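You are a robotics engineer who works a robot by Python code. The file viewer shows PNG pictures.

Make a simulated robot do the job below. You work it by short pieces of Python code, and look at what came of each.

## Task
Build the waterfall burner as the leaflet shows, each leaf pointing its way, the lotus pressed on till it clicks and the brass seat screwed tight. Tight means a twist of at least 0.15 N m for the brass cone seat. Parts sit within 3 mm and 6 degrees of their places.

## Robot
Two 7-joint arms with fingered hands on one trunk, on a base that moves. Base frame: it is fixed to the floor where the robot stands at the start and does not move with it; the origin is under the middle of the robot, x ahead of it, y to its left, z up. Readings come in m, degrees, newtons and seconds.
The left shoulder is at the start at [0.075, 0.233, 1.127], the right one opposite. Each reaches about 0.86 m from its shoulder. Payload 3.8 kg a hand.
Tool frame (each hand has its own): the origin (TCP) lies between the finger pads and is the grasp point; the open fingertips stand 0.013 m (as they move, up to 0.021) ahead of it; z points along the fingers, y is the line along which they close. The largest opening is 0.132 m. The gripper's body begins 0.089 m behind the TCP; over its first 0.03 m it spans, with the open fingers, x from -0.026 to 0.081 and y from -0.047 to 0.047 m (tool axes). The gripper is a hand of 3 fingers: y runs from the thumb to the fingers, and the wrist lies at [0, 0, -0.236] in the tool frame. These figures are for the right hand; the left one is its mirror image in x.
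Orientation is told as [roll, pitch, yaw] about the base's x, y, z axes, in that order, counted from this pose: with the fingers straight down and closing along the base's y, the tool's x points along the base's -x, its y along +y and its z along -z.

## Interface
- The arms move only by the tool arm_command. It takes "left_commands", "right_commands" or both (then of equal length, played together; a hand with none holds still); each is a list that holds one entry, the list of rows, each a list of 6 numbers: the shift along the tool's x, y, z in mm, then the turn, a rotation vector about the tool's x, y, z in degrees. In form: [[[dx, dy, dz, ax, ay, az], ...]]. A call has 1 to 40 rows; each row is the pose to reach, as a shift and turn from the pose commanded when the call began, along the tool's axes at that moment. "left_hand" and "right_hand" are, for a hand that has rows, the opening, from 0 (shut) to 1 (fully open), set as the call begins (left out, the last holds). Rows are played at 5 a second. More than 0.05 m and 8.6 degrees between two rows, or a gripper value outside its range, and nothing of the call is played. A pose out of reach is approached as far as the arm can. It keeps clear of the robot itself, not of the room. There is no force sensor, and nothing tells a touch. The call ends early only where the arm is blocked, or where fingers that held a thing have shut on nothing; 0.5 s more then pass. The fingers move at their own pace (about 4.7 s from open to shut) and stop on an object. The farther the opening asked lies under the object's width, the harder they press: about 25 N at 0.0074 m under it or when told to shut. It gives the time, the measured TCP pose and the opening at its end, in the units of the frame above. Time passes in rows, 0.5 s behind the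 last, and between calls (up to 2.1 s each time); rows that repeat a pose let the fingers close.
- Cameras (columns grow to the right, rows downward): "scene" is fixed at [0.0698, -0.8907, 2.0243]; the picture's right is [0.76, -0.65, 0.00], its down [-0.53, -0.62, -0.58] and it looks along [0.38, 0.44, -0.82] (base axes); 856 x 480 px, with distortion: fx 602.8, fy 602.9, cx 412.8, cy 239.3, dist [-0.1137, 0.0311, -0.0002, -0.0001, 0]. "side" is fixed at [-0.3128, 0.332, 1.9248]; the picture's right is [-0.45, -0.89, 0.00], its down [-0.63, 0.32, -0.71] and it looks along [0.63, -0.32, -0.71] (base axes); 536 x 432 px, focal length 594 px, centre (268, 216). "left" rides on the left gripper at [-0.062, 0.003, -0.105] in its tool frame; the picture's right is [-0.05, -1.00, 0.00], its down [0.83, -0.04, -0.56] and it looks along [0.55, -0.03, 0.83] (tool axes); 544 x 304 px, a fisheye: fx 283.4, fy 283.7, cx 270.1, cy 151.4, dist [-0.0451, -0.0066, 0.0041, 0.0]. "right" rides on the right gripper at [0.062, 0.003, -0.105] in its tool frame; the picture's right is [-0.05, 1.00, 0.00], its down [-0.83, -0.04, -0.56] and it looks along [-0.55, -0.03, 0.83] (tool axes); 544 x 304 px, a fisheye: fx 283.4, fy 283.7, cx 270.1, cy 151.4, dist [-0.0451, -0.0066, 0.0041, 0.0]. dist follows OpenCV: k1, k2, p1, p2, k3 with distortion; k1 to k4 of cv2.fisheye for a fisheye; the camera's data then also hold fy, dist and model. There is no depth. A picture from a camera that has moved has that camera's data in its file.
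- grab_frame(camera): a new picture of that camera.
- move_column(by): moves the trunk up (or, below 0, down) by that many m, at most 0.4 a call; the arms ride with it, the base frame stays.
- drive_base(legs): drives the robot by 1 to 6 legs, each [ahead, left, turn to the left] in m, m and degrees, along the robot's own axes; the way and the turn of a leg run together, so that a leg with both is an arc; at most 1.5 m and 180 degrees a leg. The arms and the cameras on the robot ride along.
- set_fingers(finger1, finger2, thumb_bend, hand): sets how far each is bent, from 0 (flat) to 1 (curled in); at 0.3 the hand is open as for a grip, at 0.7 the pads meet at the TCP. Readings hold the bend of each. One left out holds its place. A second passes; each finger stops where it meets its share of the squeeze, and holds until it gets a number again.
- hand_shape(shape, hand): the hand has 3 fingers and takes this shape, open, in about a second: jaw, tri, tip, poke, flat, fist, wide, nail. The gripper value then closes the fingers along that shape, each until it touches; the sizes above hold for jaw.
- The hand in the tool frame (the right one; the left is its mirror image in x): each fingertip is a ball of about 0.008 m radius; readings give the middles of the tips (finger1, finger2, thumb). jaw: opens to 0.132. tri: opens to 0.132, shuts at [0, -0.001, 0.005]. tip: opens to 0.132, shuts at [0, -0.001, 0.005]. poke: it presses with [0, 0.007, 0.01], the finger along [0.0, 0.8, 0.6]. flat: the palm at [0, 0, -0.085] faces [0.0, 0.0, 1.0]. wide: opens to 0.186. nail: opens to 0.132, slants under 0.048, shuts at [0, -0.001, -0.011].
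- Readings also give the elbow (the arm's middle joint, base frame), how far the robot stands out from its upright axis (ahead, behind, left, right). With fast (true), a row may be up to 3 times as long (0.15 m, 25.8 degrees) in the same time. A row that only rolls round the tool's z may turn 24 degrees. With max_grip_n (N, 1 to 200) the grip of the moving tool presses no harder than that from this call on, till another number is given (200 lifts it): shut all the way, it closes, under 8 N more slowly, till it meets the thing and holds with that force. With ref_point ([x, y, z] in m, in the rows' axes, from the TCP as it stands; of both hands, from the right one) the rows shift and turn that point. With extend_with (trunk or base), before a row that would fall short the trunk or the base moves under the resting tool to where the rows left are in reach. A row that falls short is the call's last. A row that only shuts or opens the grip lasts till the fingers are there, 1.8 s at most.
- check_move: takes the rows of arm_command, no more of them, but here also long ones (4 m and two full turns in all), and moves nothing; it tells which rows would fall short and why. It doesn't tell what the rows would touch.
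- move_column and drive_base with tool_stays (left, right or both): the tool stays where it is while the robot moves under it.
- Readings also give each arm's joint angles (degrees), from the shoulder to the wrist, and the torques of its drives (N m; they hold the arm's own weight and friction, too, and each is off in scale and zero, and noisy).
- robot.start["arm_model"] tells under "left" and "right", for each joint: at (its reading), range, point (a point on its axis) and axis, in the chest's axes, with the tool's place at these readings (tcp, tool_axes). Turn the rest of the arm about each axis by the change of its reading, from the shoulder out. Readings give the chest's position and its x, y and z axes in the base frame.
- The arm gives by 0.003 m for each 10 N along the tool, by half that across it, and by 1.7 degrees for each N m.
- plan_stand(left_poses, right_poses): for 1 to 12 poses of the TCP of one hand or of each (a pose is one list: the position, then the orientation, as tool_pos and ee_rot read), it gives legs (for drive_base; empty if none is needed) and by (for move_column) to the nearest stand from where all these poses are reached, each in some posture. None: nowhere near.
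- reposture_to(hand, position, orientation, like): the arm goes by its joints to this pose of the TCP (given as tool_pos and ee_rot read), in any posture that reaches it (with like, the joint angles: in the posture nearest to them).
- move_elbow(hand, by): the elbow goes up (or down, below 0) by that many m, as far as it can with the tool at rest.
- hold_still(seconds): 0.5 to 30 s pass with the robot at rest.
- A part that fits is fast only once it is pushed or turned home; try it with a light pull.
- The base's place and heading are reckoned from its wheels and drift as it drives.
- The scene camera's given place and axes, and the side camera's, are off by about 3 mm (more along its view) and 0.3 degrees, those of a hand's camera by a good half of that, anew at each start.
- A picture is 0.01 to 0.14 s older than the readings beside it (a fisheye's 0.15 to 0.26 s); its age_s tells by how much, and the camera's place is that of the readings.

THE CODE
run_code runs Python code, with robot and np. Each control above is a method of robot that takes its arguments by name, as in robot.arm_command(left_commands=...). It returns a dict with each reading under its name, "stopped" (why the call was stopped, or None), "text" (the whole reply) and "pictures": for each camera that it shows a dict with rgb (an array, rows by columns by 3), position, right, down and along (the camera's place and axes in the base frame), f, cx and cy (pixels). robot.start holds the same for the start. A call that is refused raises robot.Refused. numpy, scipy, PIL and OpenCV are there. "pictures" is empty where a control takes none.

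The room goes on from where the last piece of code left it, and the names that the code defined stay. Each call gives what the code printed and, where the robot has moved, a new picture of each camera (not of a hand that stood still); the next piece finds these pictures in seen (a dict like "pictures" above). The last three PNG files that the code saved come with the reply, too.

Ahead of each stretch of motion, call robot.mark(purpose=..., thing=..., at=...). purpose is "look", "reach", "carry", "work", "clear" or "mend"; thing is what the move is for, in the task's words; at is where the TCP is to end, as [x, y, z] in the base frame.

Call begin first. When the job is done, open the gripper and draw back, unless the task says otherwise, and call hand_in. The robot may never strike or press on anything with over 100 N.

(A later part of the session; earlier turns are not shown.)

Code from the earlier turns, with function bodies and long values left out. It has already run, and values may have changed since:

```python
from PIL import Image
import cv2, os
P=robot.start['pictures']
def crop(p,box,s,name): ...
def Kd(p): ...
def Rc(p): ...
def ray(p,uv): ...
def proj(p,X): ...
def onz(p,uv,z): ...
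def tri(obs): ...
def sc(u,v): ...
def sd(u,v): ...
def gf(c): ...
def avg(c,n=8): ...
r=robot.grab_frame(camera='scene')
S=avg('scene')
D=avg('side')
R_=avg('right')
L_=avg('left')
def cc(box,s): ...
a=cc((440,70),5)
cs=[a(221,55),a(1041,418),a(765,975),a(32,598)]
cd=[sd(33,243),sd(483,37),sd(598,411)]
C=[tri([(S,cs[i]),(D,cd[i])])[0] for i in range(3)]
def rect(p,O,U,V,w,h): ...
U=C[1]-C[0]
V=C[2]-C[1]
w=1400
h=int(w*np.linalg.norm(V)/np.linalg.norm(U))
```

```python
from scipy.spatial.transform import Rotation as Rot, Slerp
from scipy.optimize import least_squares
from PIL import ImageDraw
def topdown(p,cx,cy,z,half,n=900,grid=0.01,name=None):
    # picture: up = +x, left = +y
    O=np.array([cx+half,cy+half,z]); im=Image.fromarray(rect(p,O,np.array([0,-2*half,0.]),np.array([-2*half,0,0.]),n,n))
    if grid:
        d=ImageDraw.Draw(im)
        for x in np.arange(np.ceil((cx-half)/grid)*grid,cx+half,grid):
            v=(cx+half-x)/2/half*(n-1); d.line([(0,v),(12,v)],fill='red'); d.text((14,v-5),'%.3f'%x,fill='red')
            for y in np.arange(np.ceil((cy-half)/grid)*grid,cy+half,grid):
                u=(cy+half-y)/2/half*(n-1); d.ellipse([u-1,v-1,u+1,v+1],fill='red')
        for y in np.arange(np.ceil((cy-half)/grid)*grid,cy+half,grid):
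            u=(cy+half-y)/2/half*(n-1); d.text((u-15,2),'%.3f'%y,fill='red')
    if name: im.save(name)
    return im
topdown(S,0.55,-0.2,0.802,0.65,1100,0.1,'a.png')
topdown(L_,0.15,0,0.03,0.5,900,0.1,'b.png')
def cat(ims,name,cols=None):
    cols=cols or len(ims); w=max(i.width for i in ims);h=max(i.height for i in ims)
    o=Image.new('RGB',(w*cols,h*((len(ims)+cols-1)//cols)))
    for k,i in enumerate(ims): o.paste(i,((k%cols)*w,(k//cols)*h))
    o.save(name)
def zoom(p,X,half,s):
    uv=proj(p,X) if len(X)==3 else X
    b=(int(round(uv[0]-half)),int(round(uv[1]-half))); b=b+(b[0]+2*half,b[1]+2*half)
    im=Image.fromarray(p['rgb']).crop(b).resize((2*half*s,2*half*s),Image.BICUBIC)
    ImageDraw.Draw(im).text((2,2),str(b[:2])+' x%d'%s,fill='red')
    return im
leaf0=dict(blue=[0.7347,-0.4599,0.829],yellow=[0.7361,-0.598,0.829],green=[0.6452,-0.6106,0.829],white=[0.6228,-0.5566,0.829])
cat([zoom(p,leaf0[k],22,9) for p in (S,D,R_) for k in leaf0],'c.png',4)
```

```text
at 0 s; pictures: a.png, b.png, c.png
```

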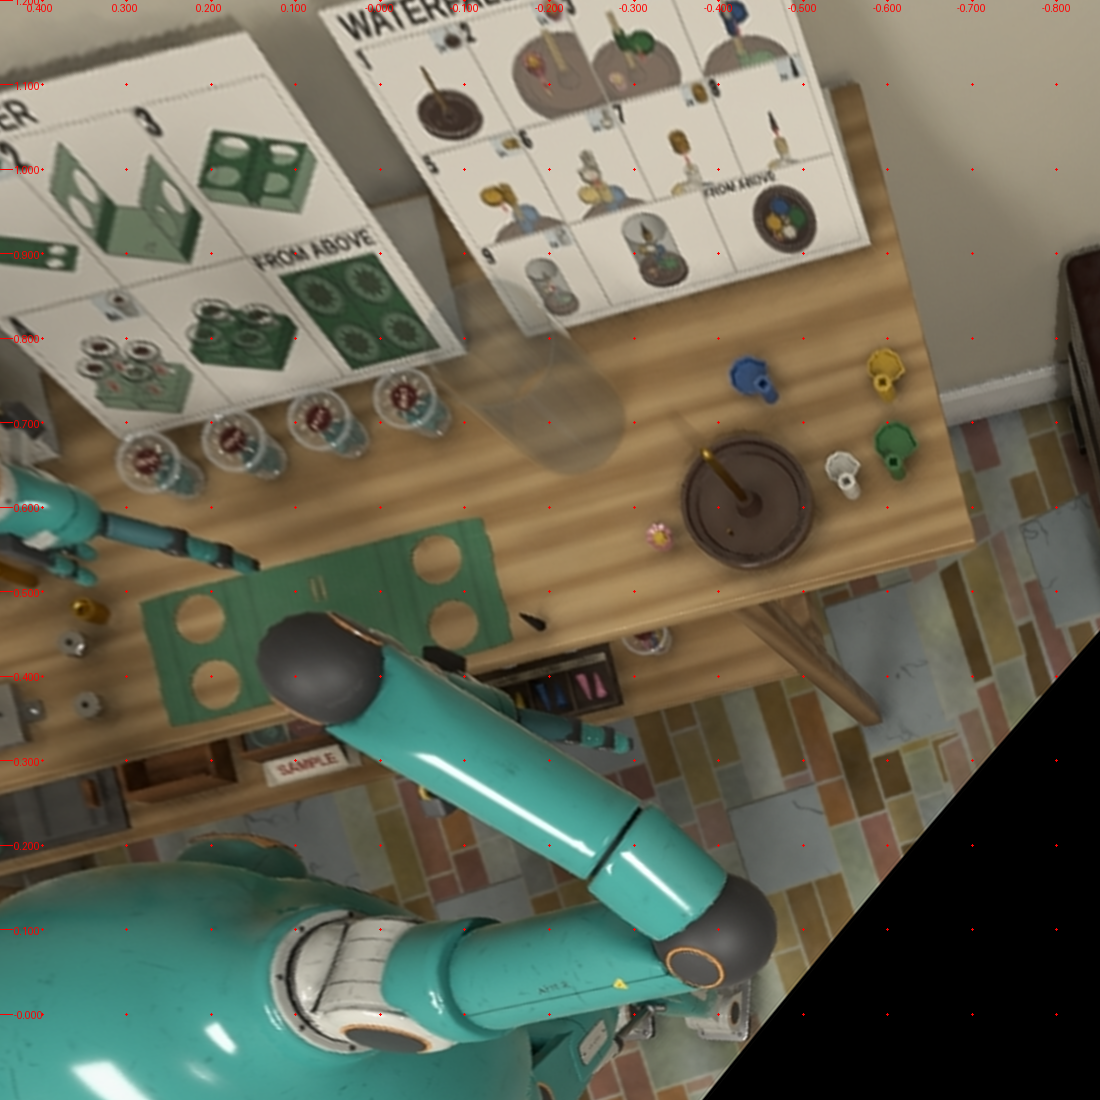

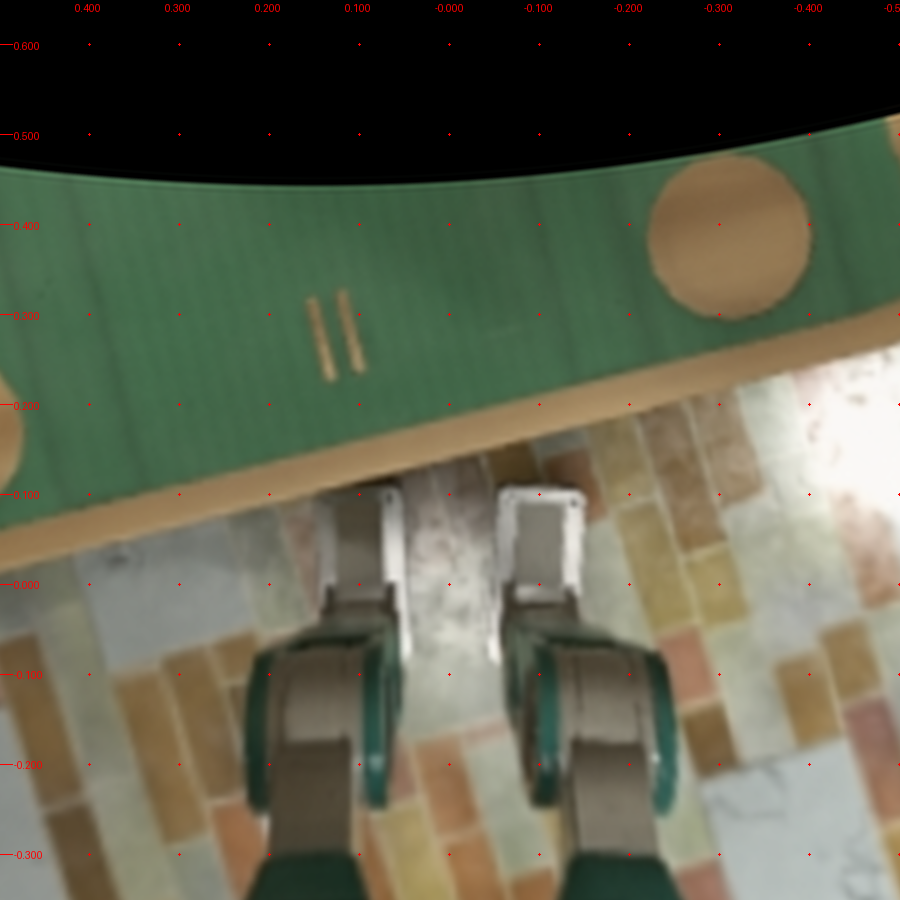

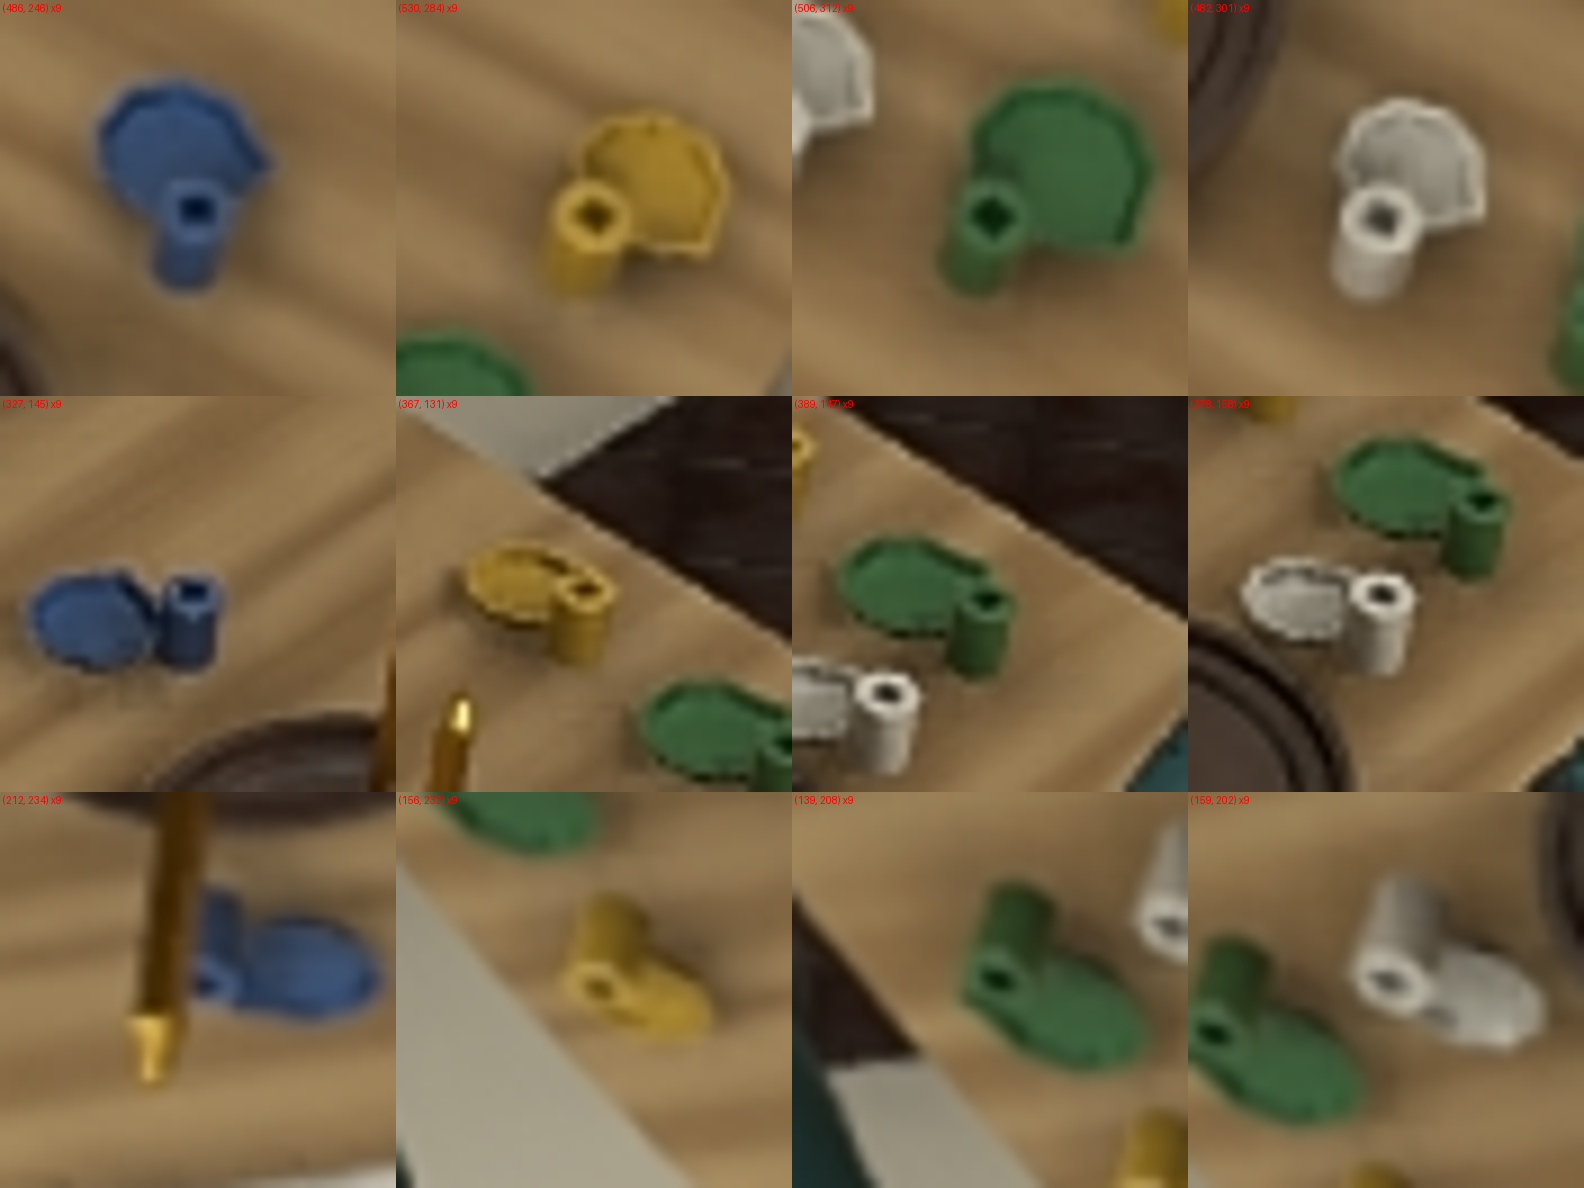

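```python
AM=robot.start['arm_model']
R0t=np.diag([-1.,1,-1])
def rpy2R(e): return Rot.from_euler('xyz',e,degrees=True).as_matrix()@R0t
def R2rpy(R): return Rot.from_matrix(R@R0t).as_euler('xyz',degrees=True)
def rodr(a,t):
    K=np.array([[0,-a[2],a[1]],[a[2],0,-a[0]],[-a[1],a[0],0]]); return np.eye(3)+np.sin(t)*K+(1-np.cos(t))*K@K
AMn={h:dict(at=np.array(AM[h]['at']),pt=np.array(AM[h]['point']),ax=np.array(AM[h]['axis'])/np.linalg.norm(AM[h]['axis'],axis=1,keepdims=True),tcp=np.array(AM[h]['tcp']),T=np.array(AM[h]['tool_axes']).T,rg=np.array(AM[h]['range'])) for h in AM}
def fk(h,q,ch):
    m=AMn[h];R=np.eye(3);t=np.zeros(3);pts=[]
    for i in range(7):
        pts.append(R@m['pt'][i]+t)
        Ri=rodr(m['ax'][i],np.radians(q[i]-m['at'][i])); t=t+R@(m['pt'][i]-Ri@m['pt'][i]); R=R@Ri
    cp,cR=ch
    return cp+cR@(R@m['tcp']+t),cR@R@m['T'],np.array(pts)@cR.T+cp
def chest(r): return np.array(r['chest position']),np.array(r['chest axes']).T
st=robot.start
for h in AM:
    p,R,pts=fk(h,st[h+'_joint angles'],chest(st)); print(p,R2rpy(R),pts[3])
def ik(h,p,R,ch,q0,w=2e-5):
    rg=AMn[h]['rg'];q0=np.clip(q0,rg[:,0]+.6,rg[:,1]-.6)
    def f(q):
        a,b,_=fk(h,q,ch); return np.r_[a-p,0.2*Rot.from_matrix(b@R.T).as_rotvec(),w*(q-q0)]
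    s=least_squares(f,q0,bounds=(rg[:,0]+.5,rg[:,1]-.5),x_scale=50,max_nfev=60)
    return s.x,np.linalg.norm(s.fun[:6])
th=np.radians(14.4);nv=np.array([np.cos(th),np.sin(th),0]);uv_=np.array([-np.sin(th),np.cos(th),0])
def chest_at(n,u,hd,dz=0):
    Rz=Rot.from_euler('z',hd,degrees=True).as_matrix();cp,cR=chest(robot.start)
    return n*nv+u*uv_+Rz@cp+[0,0,dz],Rz@cR
rp=[[0.561,-0.3355,0.82,0,0,0],[0.6,-0.44,0.99,0,0,0],[0.736,-0.598,0.83,0,0,0],[0.736,-0.598,0.95,0,0,0],[0.463,-0.188,0.82,0,0,0],[0.70,-0.23,1.1,0,0,0],[0.6,-0.44,1.15,0,0,0]]
lp=[[0.477,0.331,0.82,0,0,0],[0.6,-0.44,0.97,0,0,0]]
print(robot.plan_stand(left_poses=lp,right_poses=rp)['text'])
for n,u,hd in [(0.08,-0.42,14.4),(0.08,-0.48,14.4),(0.1,-0.45,14.4)]:
    ch=chest_at(n,u,hd);print(n,u,hd,n*nv+u*uv_)
    for h,ps in (('right',rp),('left',lp)):
        q=np.array(st[h+'_joint angles'])
        for P_ in ps:
            q1,e=ik(h,np.array(P_[:3]),rpy2R(P_[3:]),ch,q);print(h,P_,q1.round(),round(e,4))
```

```text
[0.43768576 0.01563426 1.06120419] [0.06834835 0.05147302 0.08506282] [0.37393939 0.29938346 1.22925109]
[ 0.26191886 -0.35325175  1.09854471] [-0.02049865  0.00372974 -0.10685347] [ 0.09167271 -0.55293376  1.19154106]
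legs: [[0.225, -0.3, 0.0], [0.0, 0.0, 15.0]]
by: 0.0
0.08 -0.42 14.4 [ 0.18193641 -0.38690974  0.        ]
right [0.561, -0.3355, 0.82, 0, 0, 0] [-65. 146.  79. 121. -82.  50. 171.] 0.0915
right [0.6, -0.44, 0.99, 0, 0, 0] [-31. 146.  69. 115. -59.  74. 170.] 0.0
right [0.736, -0.598, 0.83, 0, 0, 0] [-54. 139.  56.  95. -69.  58. 138.] 0.0
right [0.736, -0.598, 0.95, 0, 0, 0] [-39. 134.  58.  95. -64.  75. 136.] 0.0
right [0.463, -0.188, 0.82, 0, 0, 0] [-65. 146.  80. 129. -77.  34. 171.] 0.2059
right [0.7, -0.23, 1.1, 0, 0, 0] [-42. 146.  90. 102. -64.  62. 168.] 0.1454
right [0.6, -0.44, 1.15, 0, 0, 0] [-29. 146.  90.  98. -51. 101. 167.] 0.0026
left [0.477, 0.331, 0.82, 0, 0, 0] [  80.   94.  -81.   66.  -70.   70. -117.] 0.0
left [0.6, -0.44, 0.97, 0, 0, 0] [125.  16. -73.  82. -79.  92. -11.] 0.0
0.08 -0.48 14.4 [ 0.1968578  -0.44502473  0.        ]
right [0.561, -0.3355, 0.82, 0, 0, 0] [-65. 146.  80. 123. -81.  43. 171.] 0.1316
right [0.6, -0.44, 0.99, 0, 0, 0] [-40. 146.  81. 116. -61.  72. 171.] 0.0334
right [0.736, -0.598, 0.83, 0, 0, 0] [-54. 145.  59.  97. -71.  58. 147.] 0.0
right [0.736, -0.598, 0.95, 0, 0, 0] [-40. 140.  61.  97. -63.  73. 144.] 0.0
right [0.463, -0.188, 0.82, 0, 0, 0] [-65. 146.  81. 130. -76.  29. 171.] 0.2516
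right [0.7, -0.23, 1.1, 0, 0, 0] [-42. 146.  90. 106. -65.  54. 171.] 0.1814
right [0.6, -0.44, 1.15, 0, 0, 0] [-27. 146.  89. 102. -50.  91. 171.] 0.0358
left [0.477, 0.331, 0.82, 0, 0, 0] [  75.   88.  -74.   44.  -70.   76. -131.] 0.0
left [0.6, -0.44, 0.97, 0, 0, 0] [122.  26. -72.  95. -79.  93.  -9.] 0.0
0.1 -0.45 14.4 [ 0.20876877 -0.41099343  0.        ]
right [0.561, -0.3355, 0.82, 0, 0, 0] [-65. 146.  80. 124. -80.  47. 171.] 0.1103
right [0.6, -0.44, 0.99, 0, 0, 0] [-31. 146.  71. 119. -57.  71. 171.] 0.0149
right [0.736, -0.598, 0.83, 0, 0, 0] [-53. 140.  56. 101. -73.  57. 145.] 0.0
right [0.736, -0.598, 0.95, 0, 0, 0] [-37. 134.  58. 101. -65.  74. 142.] 0.0
right [0.463, -0.188, 0.82, 0, 0, 0] [-65. 146.  80. 131. -76.  31. 171.] 0.2286
right [0.7, -0.23, 1.1, 0, 0, 0] [-41. 146.  90. 106. -63.  59. 171.] 0.1561
right [0.6, -0.44, 1.15, 0, 0, 0] [-26. 146.  88. 102. -48.  96. 171.] 0.0132
left [0.477, 0.331, 0.82, 0, 0, 0] [  78.   96.  -82.   62.  -67.   69. -123.] 0.0
left [0.6, -0.44, 0.97, 0, 0, 0] [123.  21. -72.  92. -79.  92.  -6.] 0.0
at 0 s; pictures: scene, side
```

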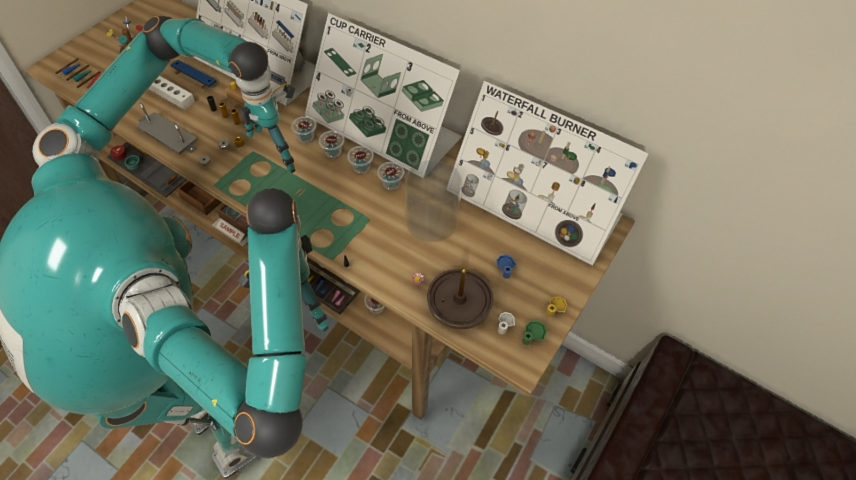

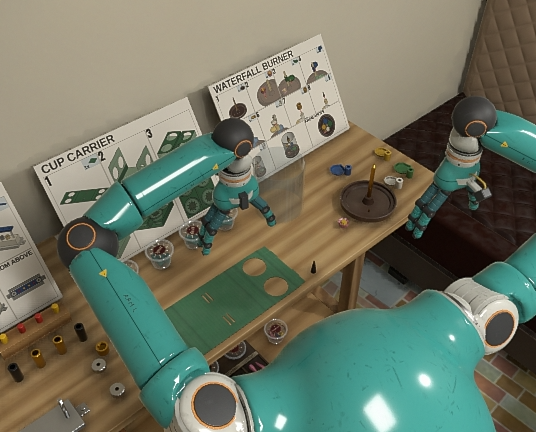

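```python
ch=chest_at(0.08,-0.44,14.4)
for q0 in ([110,55,-60,97,-71,100,0],[110,55,-60,97,109,-100,0]):
  print(q0)
  for P_ in rp:
    for yaw in (0,90,180,-90):
        best=min([ik('right',np.array(P_[:3]),rpy2R([0,0,yaw]),ch,np.array(q0[:6]+[j7],float)) for j7 in (-100,100)],key=lambda a:a[1])
        print(P_[:3],yaw,best[0].round(),round(best[1],4),fk('right',best[0],ch)[2][3].round(2))
```

```text
[110, 55, -60, 97, -71, 100, 0]
[0.561, -0.3355, 0.82] 0 [ 100.   42.  -78.  116.  -98.   85. -159.] 0.0 [ 0.64 -0.62  1.09]
[0.561, -0.3355, 0.82] 90 [  97.   41.  -75.  116. -100.   88.  110.] 0.0 [ 0.64 -0.62  1.07]
[0.561, -0.3355, 0.82] 180 [100.  42. -79. 116. -98.  85.  21.] 0.0 [ 0.64 -0.62  1.09]
[0.561, -0.3355, 0.82] -90 [  96.   41.  -74.  116. -100.   89.  -70.] 0.0 [ 0.64 -0.62  1.07]
[0.6, -0.44, 0.99] 0 [ 102.   63.  -53.  123.  -76.  103. -170.] 0.0 [ 0.62 -0.73  1.15]
[0.6, -0.44, 0.99] 90 [107.  65. -59. 123. -75.  99.  99.] 0.0 [ 0.62 -0.73  1.17]
[0.6, -0.44, 0.99] 180 [101.  62. -51. 123. -77. 104.  10.] 0.0 [ 0.62 -0.73  1.15]
[0.6, -0.44, 0.99] -90 [108.  66. -60. 123. -75.  98. -82.] 0.0 [ 0.61 -0.73  1.18]
[0.736, -0.598, 0.83] 0 [ 86.  82. -70. 105. -90.  78. 149.] 0.0 [ 0.56 -0.83  1.13]
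[0.736, -0.598, 0.83] 90 [ 86.  82. -70. 105. -90.  78.  59.] 0.0 [ 0.56 -0.83  1.13]
[0.736, -0.598, 0.83] 180 [ 86.  82. -70. 105. -90.  78. -31.] 0.0 [ 0.56 -0.83  1.13]
[0.736, -0.598, 0.83] -90 [  86.   82.  -70.  105.  -90.   78. -121.] 0.0 [ 0.56 -0.83  1.13]
[0.736, -0.598, 0.95] 0 [ 98.  86. -66. 105. -80.  91. 148.] 0.0 [ 0.55 -0.83  1.17]
[0.736, -0.598, 0.95] 90 [ 95.  85. -62. 105. -81.  93.  58.] 0.0 [ 0.55 -0.83  1.17]
[0.736, -0.598, 0.95] 180 [ 99.  86. -67. 105. -80.  91. -32.] 0.0 [ 0.55 -0.83  1.18]
[0.736, -0.598, 0.95] -90 [  96.   85.  -63.  105.  -81.   93. -122.] 0.0 [ 0.55 -0.83  1.17]
[0.463, -0.188, 0.82] 0 [ 109.   12.  -81.   97.  -96.   85. -148.] 0.0 [ 0.6  -0.45  1.09]
[0.463, -0.188, 0.82] 90 [107.  12. -79.  97. -98.  87. 122.] 0.0 [ 0.59 -0.46  1.08]
[0.463, -0.188, 0.82] 180 [109.  12. -81.  97. -96.  84.  32.] 0.0 [ 0.6  -0.45  1.09]
[0.463, -0.188, 0.82] -90 [106.  11. -78.  97. -99.  88. -58.] 0.0 [ 0.59 -0.46  1.07]
[0.7, -0.23, 1.1] 0 [132.  26. -71.  53. -76. 106. 164.] 0.0 [ 0.59 -0.49  1.25]
[0.7, -0.23, 1.1] 90 [131.  25. -67.  53. -80. 108.  74.] 0.0 [ 0.6  -0.49  1.24]
[0.7, -0.23, 1.1] 180 [133.  26. -72.  53. -75. 106. -16.] 0.0 [ 0.59 -0.49  1.25]
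[0.7, -0.23, 1.1] -90 [ 131.   25.  -68.   53.  -79.  108. -106.] 0.0 [ 0.6  -0.49  1.24]
[0.6, -0.44, 1.15] 0 [155.  69. -95. 106. -48.  95. 171.] 0.0 [ 0.53 -0.73  1.34]
[0.6, -0.44, 1.15] 90 [125.  63. -53. 106. -60. 114.  96.] 0.0 [ 0.6  -0.71  1.25]
[0.6, -0.44, 1.15] 180 [125.  63. -53. 106. -60. 114.   6.] 0.0 [ 0.6  -0.71  1.25]
[0.6, -0.44, 1.15] -90 [126.  64. -55. 106. -59. 113. -85.] 0.0 [ 0.6  -0.71  1.26]
[110, 55, -60, 97, 109, -100, 0]
[0.561, -0.3355, 0.82] 0 [100.  42. -79. 116.  82. -85.  21.] 0.0 [ 0.64 -0.62  1.09]
[0.561, -0.3355, 0.82] 90 [ 96.  41. -74. 116.  80. -89. -70.] 0.0 [ 0.64 -0.62  1.07]
[0.561, -0.3355, 0.82] 180 [ 100.   42.  -78.  116.   82.  -85. -159.] 0.0 [ 0.64 -0.62  1.09]
[0.561, -0.3355, 0.82] -90 [ 97.  41. -75. 116.  80. -88. 110.] 0.0 [ 0.64 -0.62  1.07]
[0.6, -0.44, 0.99] 0 [ 101.   62.  -51.  123.  103. -104.   10.] 0.0 [ 0.62 -0.73  1.15]
[0.6, -0.44, 0.99] 90 [108.  66. -60. 123. 106. -98. -82.] 0.0 [ 0.61 -0.73  1.18]
[0.6, -0.44, 0.99] 180 [ 102.   63.  -53.  123.  104. -103. -170.] 0.0 [ 0.62 -0.73  1.15]
[0.6, -0.44, 0.99] -90 [107.  65. -59. 123. 105. -99.  99.] 0.0 [ 0.62 -0.73  1.17]
[0.736, -0.598, 0.83] 0 [ 86.  82. -70. 105.  90. -78. -31.] 0.0 [ 0.56 -0.83  1.13]
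[0.736, -0.598, 0.83] 90 [  86.   82.  -70.  105.   90.  -78. -121.] 0.0 [ 0.56 -0.83  1.13]
[0.736, -0.598, 0.83] 180 [ 86.  82. -70. 105.  90. -78. 149.] 0.0 [ 0.56 -0.83  1.13]
[0.736, -0.598, 0.83] -90 [ 86.  82. -70. 105.  90. -78.  59.] 0.0 [ 0.56 -0.83  1.13]
[0.736, -0.598, 0.95] 0 [ 99.  86. -67. 105. 100. -91. -32.] 0.0 [ 0.55 -0.83  1.18]
[0.736, -0.598, 0.95] 90 [  96.   85.  -63.  105.   99.  -93. -122.] 0.0 [ 0.55 -0.83  1.17]
[0.736, -0.598, 0.95] 180 [ 98.  86. -66. 105. 100. -91. 148.] 0.0 [ 0.55 -0.83  1.17]
[0.736, -0.598, 0.95] -90 [ 95.  85. -62. 105.  99. -93.  58.] 0.0 [ 0.55 -0.83  1.17]
[0.463, -0.188, 0.82] 0 [109.  12. -81.  97.  84. -84.  32.] 0.0 [ 0.6  -0.45  1.09]
[0.463, -0.188, 0.82] 90 [106.  11. -78.  97.  81. -88. -58.] 0.0 [ 0.59 -0.46  1.07]
[0.463, -0.188, 0.82] 180 [ 109.   12.  -81.   97.   84.  -85. -148.] 0.0 [ 0.6  -0.45  1.09]
[0.463, -0.188, 0.82] -90 [107.  11. -79.  97.  82. -87. 122.] 0.0 [ 0.59 -0.46  1.08]
[0.7, -0.23, 1.1] 0 [ 133.   26.  -72.   53.  105. -106.  -16.] 0.0 [ 0.59 -0.49  1.25]
[0.7, -0.23, 1.1] 90 [ 131.   25.  -68.   53.  101. -108. -106.] 0.0 [ 0.6  -0.49  1.24]
[0.7, -0.23, 1.1] 180 [ 132.   26.  -71.   53.  104. -106.  164.] 0.0 [ 0.59 -0.49  1.25]
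[0.7, -0.23, 1.1] -90 [ 131.   25.  -67.   53.  100. -108.   74.] 0.0 [ 0.6  -0.49  1.24]
[0.6, -0.44, 1.15] 0 [ 125.   63.  -53.  106.  120. -114.    6.] 0.0 [ 0.6  -0.71  1.25]
[0.6, -0.44, 1.15] 90 [ 126.   64.  -55.  106.  121. -113.  -85.] 0.0 [ 0.6  -0.71  1.26]
[0.6, -0.44, 1.15] 180 [155.  69. -96. 106. 132. -95. 171.] 0.0 [ 0.53 -0.73  1.34]
[0.6, -0.44, 1.15] -90 [ 125.   63.  -53.  106.  120. -114.   96.] 0.0 [ 0.6  -0.71  1.25]
at 0 s; pictures: none, as the robot has not moved
```

```python
def circ(c,r,n=90): 
    t=np.linspace(0,2*np.pi,n); return np.array(c)+r*np.c_[np.cos(t),np.sin(t),0*t]
def over(p,box,s,curves=(),pts=(),gain=1,gamma=1):
    a=p['rgb']
    if gain!=1 or gamma!=1: a=np.clip(255*gain*(a/255.)**gamma,0,255).astype(np.uint8)
    box=tuple(int(round(b)) for b in box)
    im=Image.fromarray(a).crop(box); im=im.resize((im.width*s,im.height*s),Image.BICUBIC); d=ImageDraw.Draw(im)
    f=lambda uv:(np.array(uv)-box[:2]+.5)*s-.5
    for c in curves:
        for u,v in f(proj(p,c)): d.ellipse([u-1,v-1,u+1,v+1],fill='red')
    for X in pts:
        u,v=f(proj(p,X)); d.line([(u-6,v),(u+6,v)],fill='cyan'); d.line([(u,v-6),(u,v+6)],fill='cyan')
    d.text((2,2),str(box[:2])+' x%d'%s,fill='red')
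    return im
cv=[circ([0.70,-0.228,0.802],0.062),circ([0.70,-0.228,0.99],0.062),circ([0.6007,-0.4392,0.822],0.075),circ([0.6007,-0.4392,0.814],0.058)]
cat([over(S,(390,140,510,340),6,cv),over(D,(245,135,410,235),6,cv)],'a.png')
for px in [(457,128),(470,112),(445,235),(520,200),(470,300)]: print(px,onz(L_,px,0).round(2),onz(L_,px,0.8).round(2))
for n,u,hd in [(0.08,-0.38,14.4),(0.06,-0.38,14.4),(0.08,-0.35,14.4),(0.06,-0.36,8)]:
    ch=chest_at(n,u,hd);print(n,u,hd,n*nv+u*uv_)
    for h,P_,yaw,j7 in [('right',[0.6,-0.44,0.98],13,150),('right',[0.6,-0.44,0.86],13,150),('right',[0.76,-0.59,0.825],110,40),('right',[0.70,-0.23,1.18],100,60),('left',[0.5675,-0.418,0.825],148,-150),('left',[0.6,-0.44,0.96],0,0),('left',[0.477,0.331,0.82],0,-100),('left',[0.6,-0.44,1.18],0,0)]:
        q1,e=ik(h,np.array(P_),rpy2R([0,0,yaw]),ch,np.array([110,55,-66,97,-71,100,j7],float));print(' ',h,P_,yaw,q1.round(),round(e,4))
```

```text
(457, 128) [-0.06 -1.06  0.  ] [ 0.32 -0.32  0.8 ]
(470, 112) [ 0.05 -1.12  0.  ] [ 0.36 -0.34  0.8 ]
(445, 235) [-1.01 -1.47  0.  ] [ 0.03 -0.45  0.8 ]
(520, 200) [-0.69 -2.31  0.  ] [ 0.13 -0.71  0.8 ]
(470, 300) [-2.82 -3.19  0.  ] [-0.54 -0.99  0.8 ]
0.08 -0.38 14.4 [ 0.17198881 -0.34816641  0.        ]
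  right [0.6, -0.44, 0.98] 13 [106.  78. -63. 126. -74.  94. 166.] 0.0
  right [0.6, -0.44, 0.86] 13 [ 93.  74. -70. 129. -92.  84. 168.] 0.0
  right [0.76, -0.59, 0.825] 110 [ 87.  83. -75.  95. -86.  75.  27.] 0.0
  right [0.7, -0.23, 1.18] 100 [138.  32. -70.  49. -74. 114.  57.] 0.0
  left [0.5675, -0.418, 0.825] 148 [ 168.  -17. -146.   83. -157.  -40. -100.] 0.0001
  left [0.6, -0.44, 0.96] 0 [125.   8. -72.  72. -82.  93. -14.] 0.0
  left [0.477, 0.331, 0.82] 0 [  81.   96.  -81.   76.  -73.   69. -108.] 0.0
  left [0.6, -0.44, 1.18] 0 [149.   5. -63.  40. -71. 112. -29.] 0.0
0.06 -0.38 14.4 [ 0.15261715 -0.35314021  0.        ]
  right [0.6, -0.44, 0.98] 13 [106.  76. -64. 122. -75.  95. 163.] 0.0
  right [0.6, -0.44, 0.86] 13 [ 93.  73. -70. 125. -91.  84. 165.] 0.0
  right [0.76, -0.59, 0.825] 110 [ 88.  80. -74.  90. -86.  77.  24.] 0.0
  right [0.7, -0.23, 1.18] 100 [140.  28. -73.  38. -75. 114.  50.] 0.0
  left [0.5675, -0.418, 0.825] 148 [ 164.  -15. -146.   80. -163.  -40.  -96.] 0.0008
  left [0.6, -0.44, 0.96] 0 [125.   8. -72.  67. -82.  93. -18.] 0.0
  left [0.477, 0.331, 0.82] 0 [  81.   92.  -78.   70.  -74.   71. -109.] 0.0
  left [0.6, -0.44, 1.18] 0 [150.   2. -65.  30. -72. 113. -36.] 0.0001
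0.08 -0.35 14.4 [ 0.16452811 -0.31910892  0.        ]
  right [0.6, -0.44, 0.98] 13 [105.  83. -63. 127. -73.  93. 161.] 0.0
  right [0.6, -0.44, 0.86] 13 [ 92.  80. -71. 129. -91.  82. 163.] 0.0
  right [0.76, -0.59, 0.825] 110 [ 87.  85. -75.  92. -85.  75.  21.] 0.0
  right [0.7, -0.23, 1.18] 100 [137.  37. -70.  54. -73. 114.  57.] 0.0
  left [0.5675, -0.418, 0.825] 148 [ 166.   -8. -135.  104.  -90.    0. -171.] 0.0772
  left [0.6, -0.44, 0.96] 0 [127.   2. -72.  62. -82.  93. -17.] 0.0
  left [0.477, 0.331, 0.82] 0 [  82.   97.  -81.   82.  -75.   68. -102.] 0.0
  left [0.6, -0.44, 1.18] 0 [156.  -8. -67.  12. -70. 114. -43.] 0.0012
0.06 -0.36 8 [ 0.14764335 -0.33376854  0.        ]
  right [0.6, -0.44, 0.98] 13 [107.  70. -64. 116. -77.  96. 158.] 0.0
  right [0.6, -0.44, 0.86] 13 [ 95.  67. -71. 119. -91.  85. 159.] 0.0
  right [0.76, -0.59, 0.825] 110 [ 92.  71. -74.  81. -88.  80.  19.] 0.0
  right [0.7, -0.23, 1.18] 100 [144.  15. -80.  17. -72. 114.  35.] 0.0003
  left [0.5675, -0.418, 0.825] 148 [ 163.  -10. -146.   86. -163.  -35.  -94.] 0.0123
  left [0.6, -0.44, 0.96] 0 [123.  12. -72.  70. -83.  94. -14.] 0.0
  left [0.477, 0.331, 0.82] 0 [  81.  103.  -86.   80.  -69.   64. -107.] 0.0
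  left [0.6, -0.44, 1.18] 0 [147.   7. -65.  36. -72. 113. -30.] 0.0001
at 0 s; pictures: a.png
```

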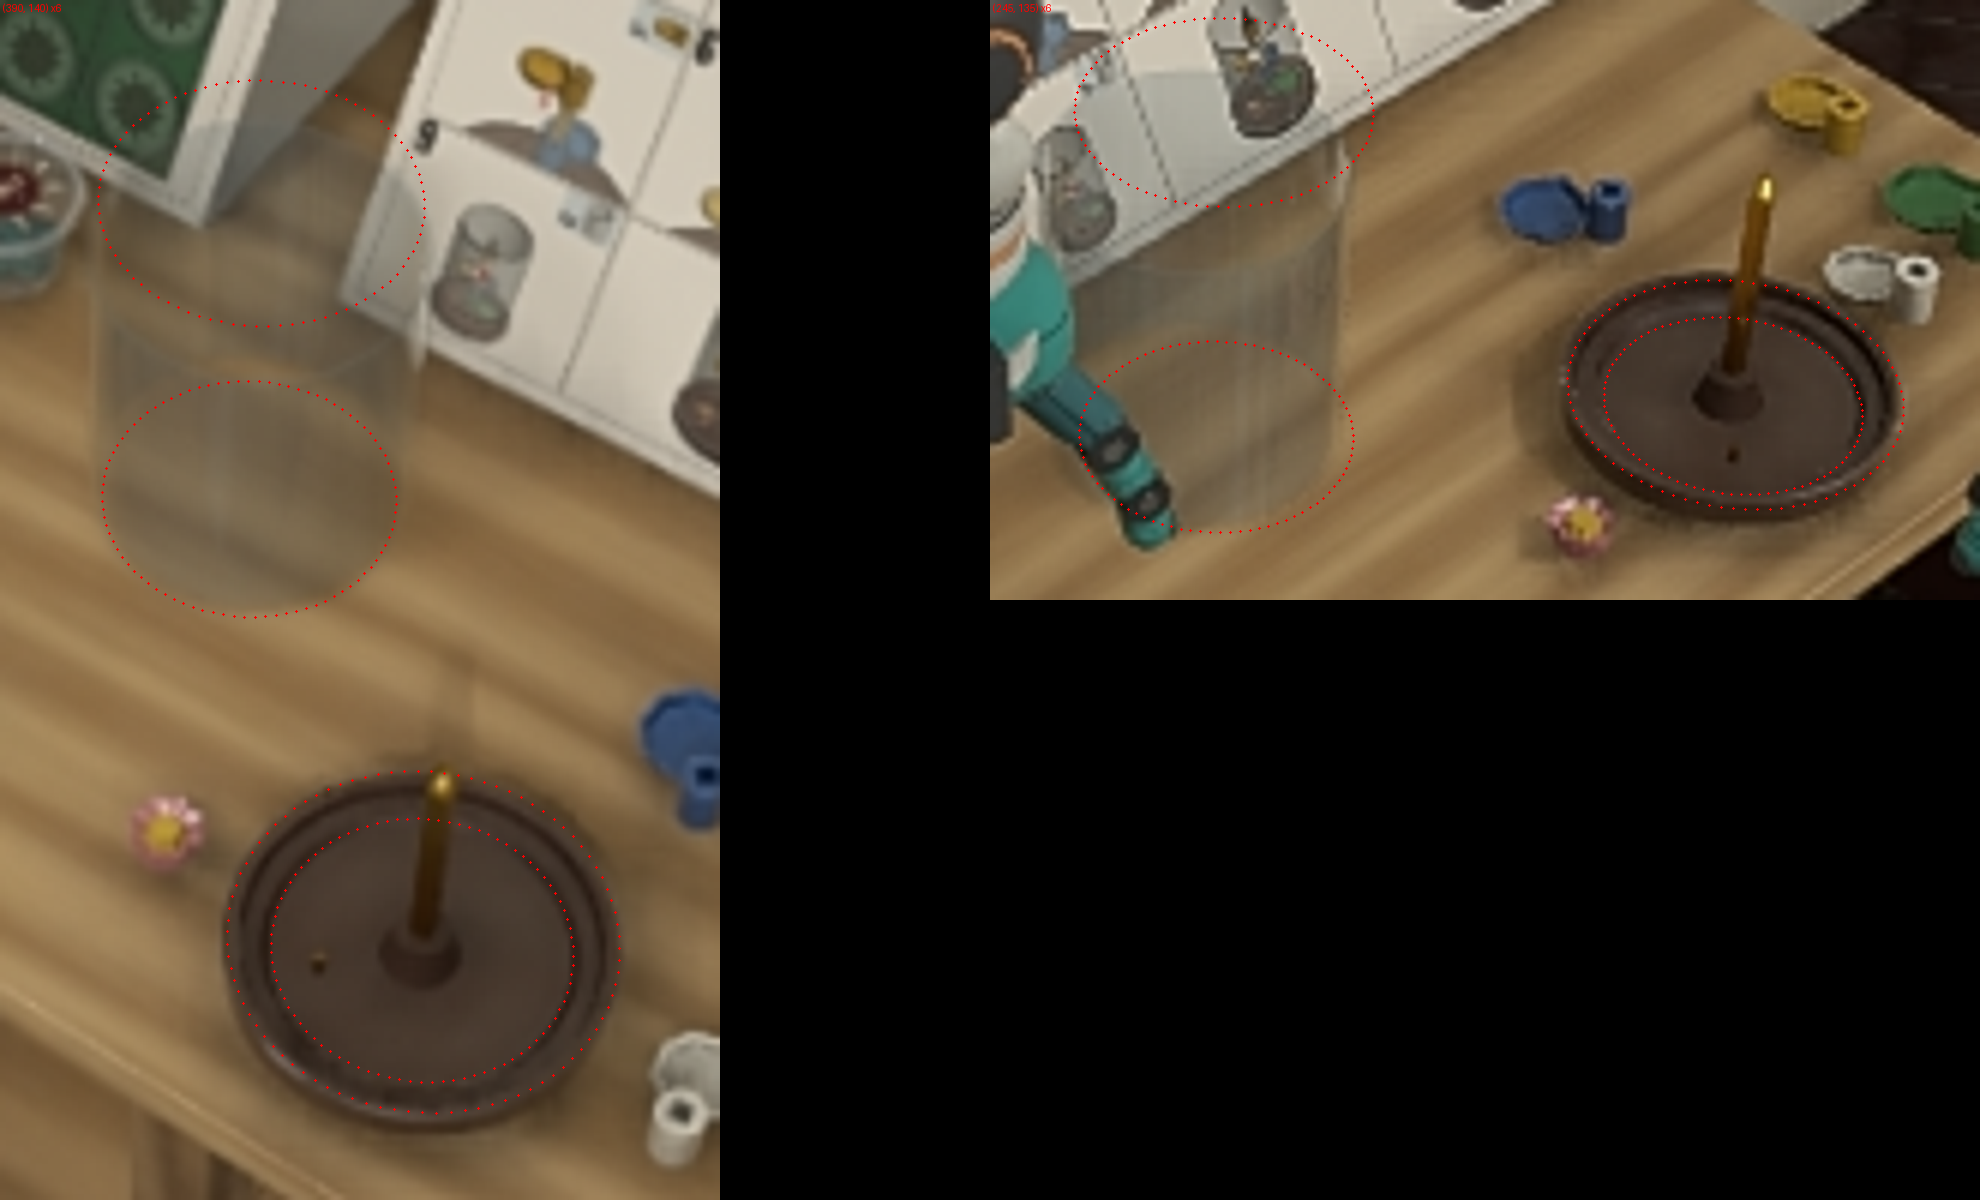

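```python
robot.mark(purpose='reach',thing='lotus',at=[0.575,-0.228,1.061])
st=robot.drive_base(legs=[[0.112,-0.373,14.4]])
print(st['text'])
```

```text
time: 4.2
left_tool_pos: [0.5799, -0.2347, 1.0609]
left_ee_rot: [-0.1, 0.0, 14.0]
left_width: 0.132
left_shape: jaw
left_bend: [0.3, 0.3, 0.3]
left_fingertips: [[-0.0124, 0.0734, 0.0047], [0.0123, 0.0742, 0.0052], [-0.0003, -0.0742, 0.0037]]
left_joint angles: [124.5, 44.8, -66.5, 96.7, -71.0, 101.5, -7.1]
left_joint torques: [15.11, 3.48, 6.57, -2.3, -0.05, -0.07, 0.08]
left_elbow: [0.4484, 0.0273, 1.2285]
right_tool_pos: [0.4995, -0.6328, 1.0973]
right_ee_rot: [0.0, 0.0, 14.1]
right_width: 0.1317
right_shape: jaw
right_bend: [0.3, 0.3, 0.3]
right_fingertips: [[0.0124, 0.0741, 0.0053], [-0.0116, 0.0746, 0.0051], [-0.0009, -0.0755, 0.0038]]
right_joint angles: [-3.3, 102.5, 69.8, 126.4, -51.4, 115.2, 144.7]
right_joint torques: [3.1, 8.7, 4.19, -2.9, 0.03, 0.0, -0.03]
right_elbow: [0.3799, -0.8705, 1.1929]
trunk travel left (down, up): [-0.411, 0.071]
robot x, y, heading: [0.1591, -0.3574, 14.0]
stands out: [0.526, 0.28, 0.361, 0.623]
chest position: [0.1869, -0.3495, 1.1111]
chest axes: [[0.8973, 0.2256, -0.3795], [-0.2437, 0.9698, 0.0003], [0.3681, 0.0922, 0.9252]]
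at 4 s; pictures: scene, right, left, side
```

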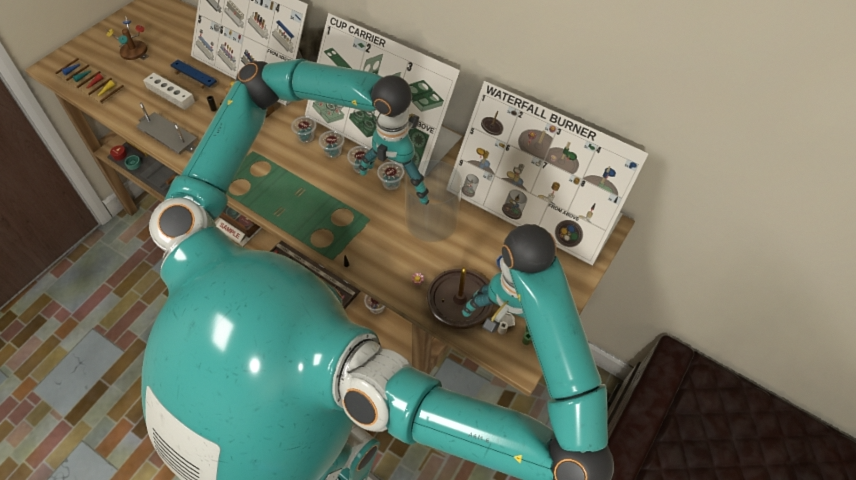

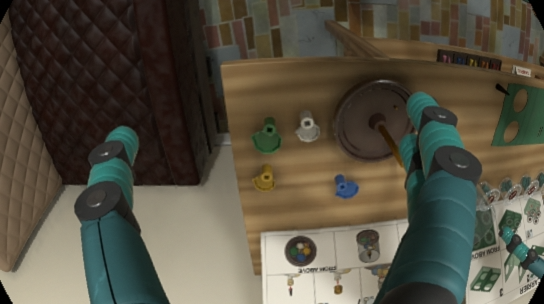

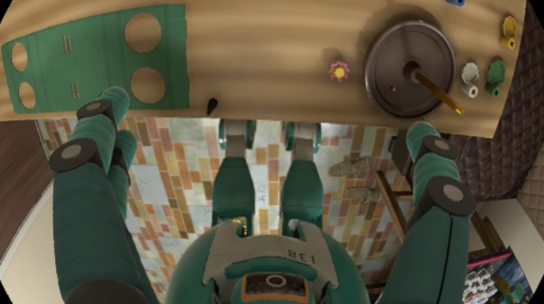

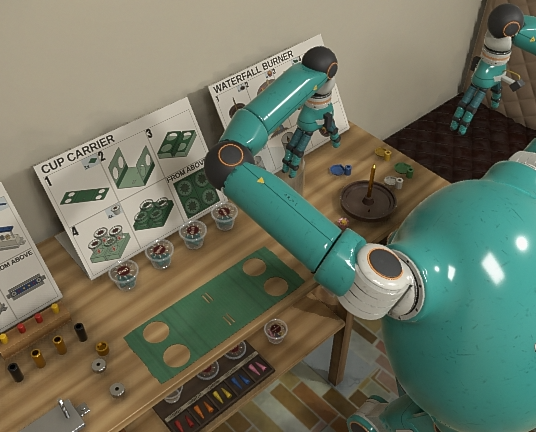

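```python
R1=avg('right');L1=avg('left')
over(L1,(315,5,530,125),7,gamma=0.75).save('a.png')
over(R1,(240,70,430,210),7,gamma=0.75).save('b.png')
over(R1,(255,215,415,304),8).rotate(180).save('c.png')
```

```text
at 4 s; pictures: a.png, b.png, c.png
```

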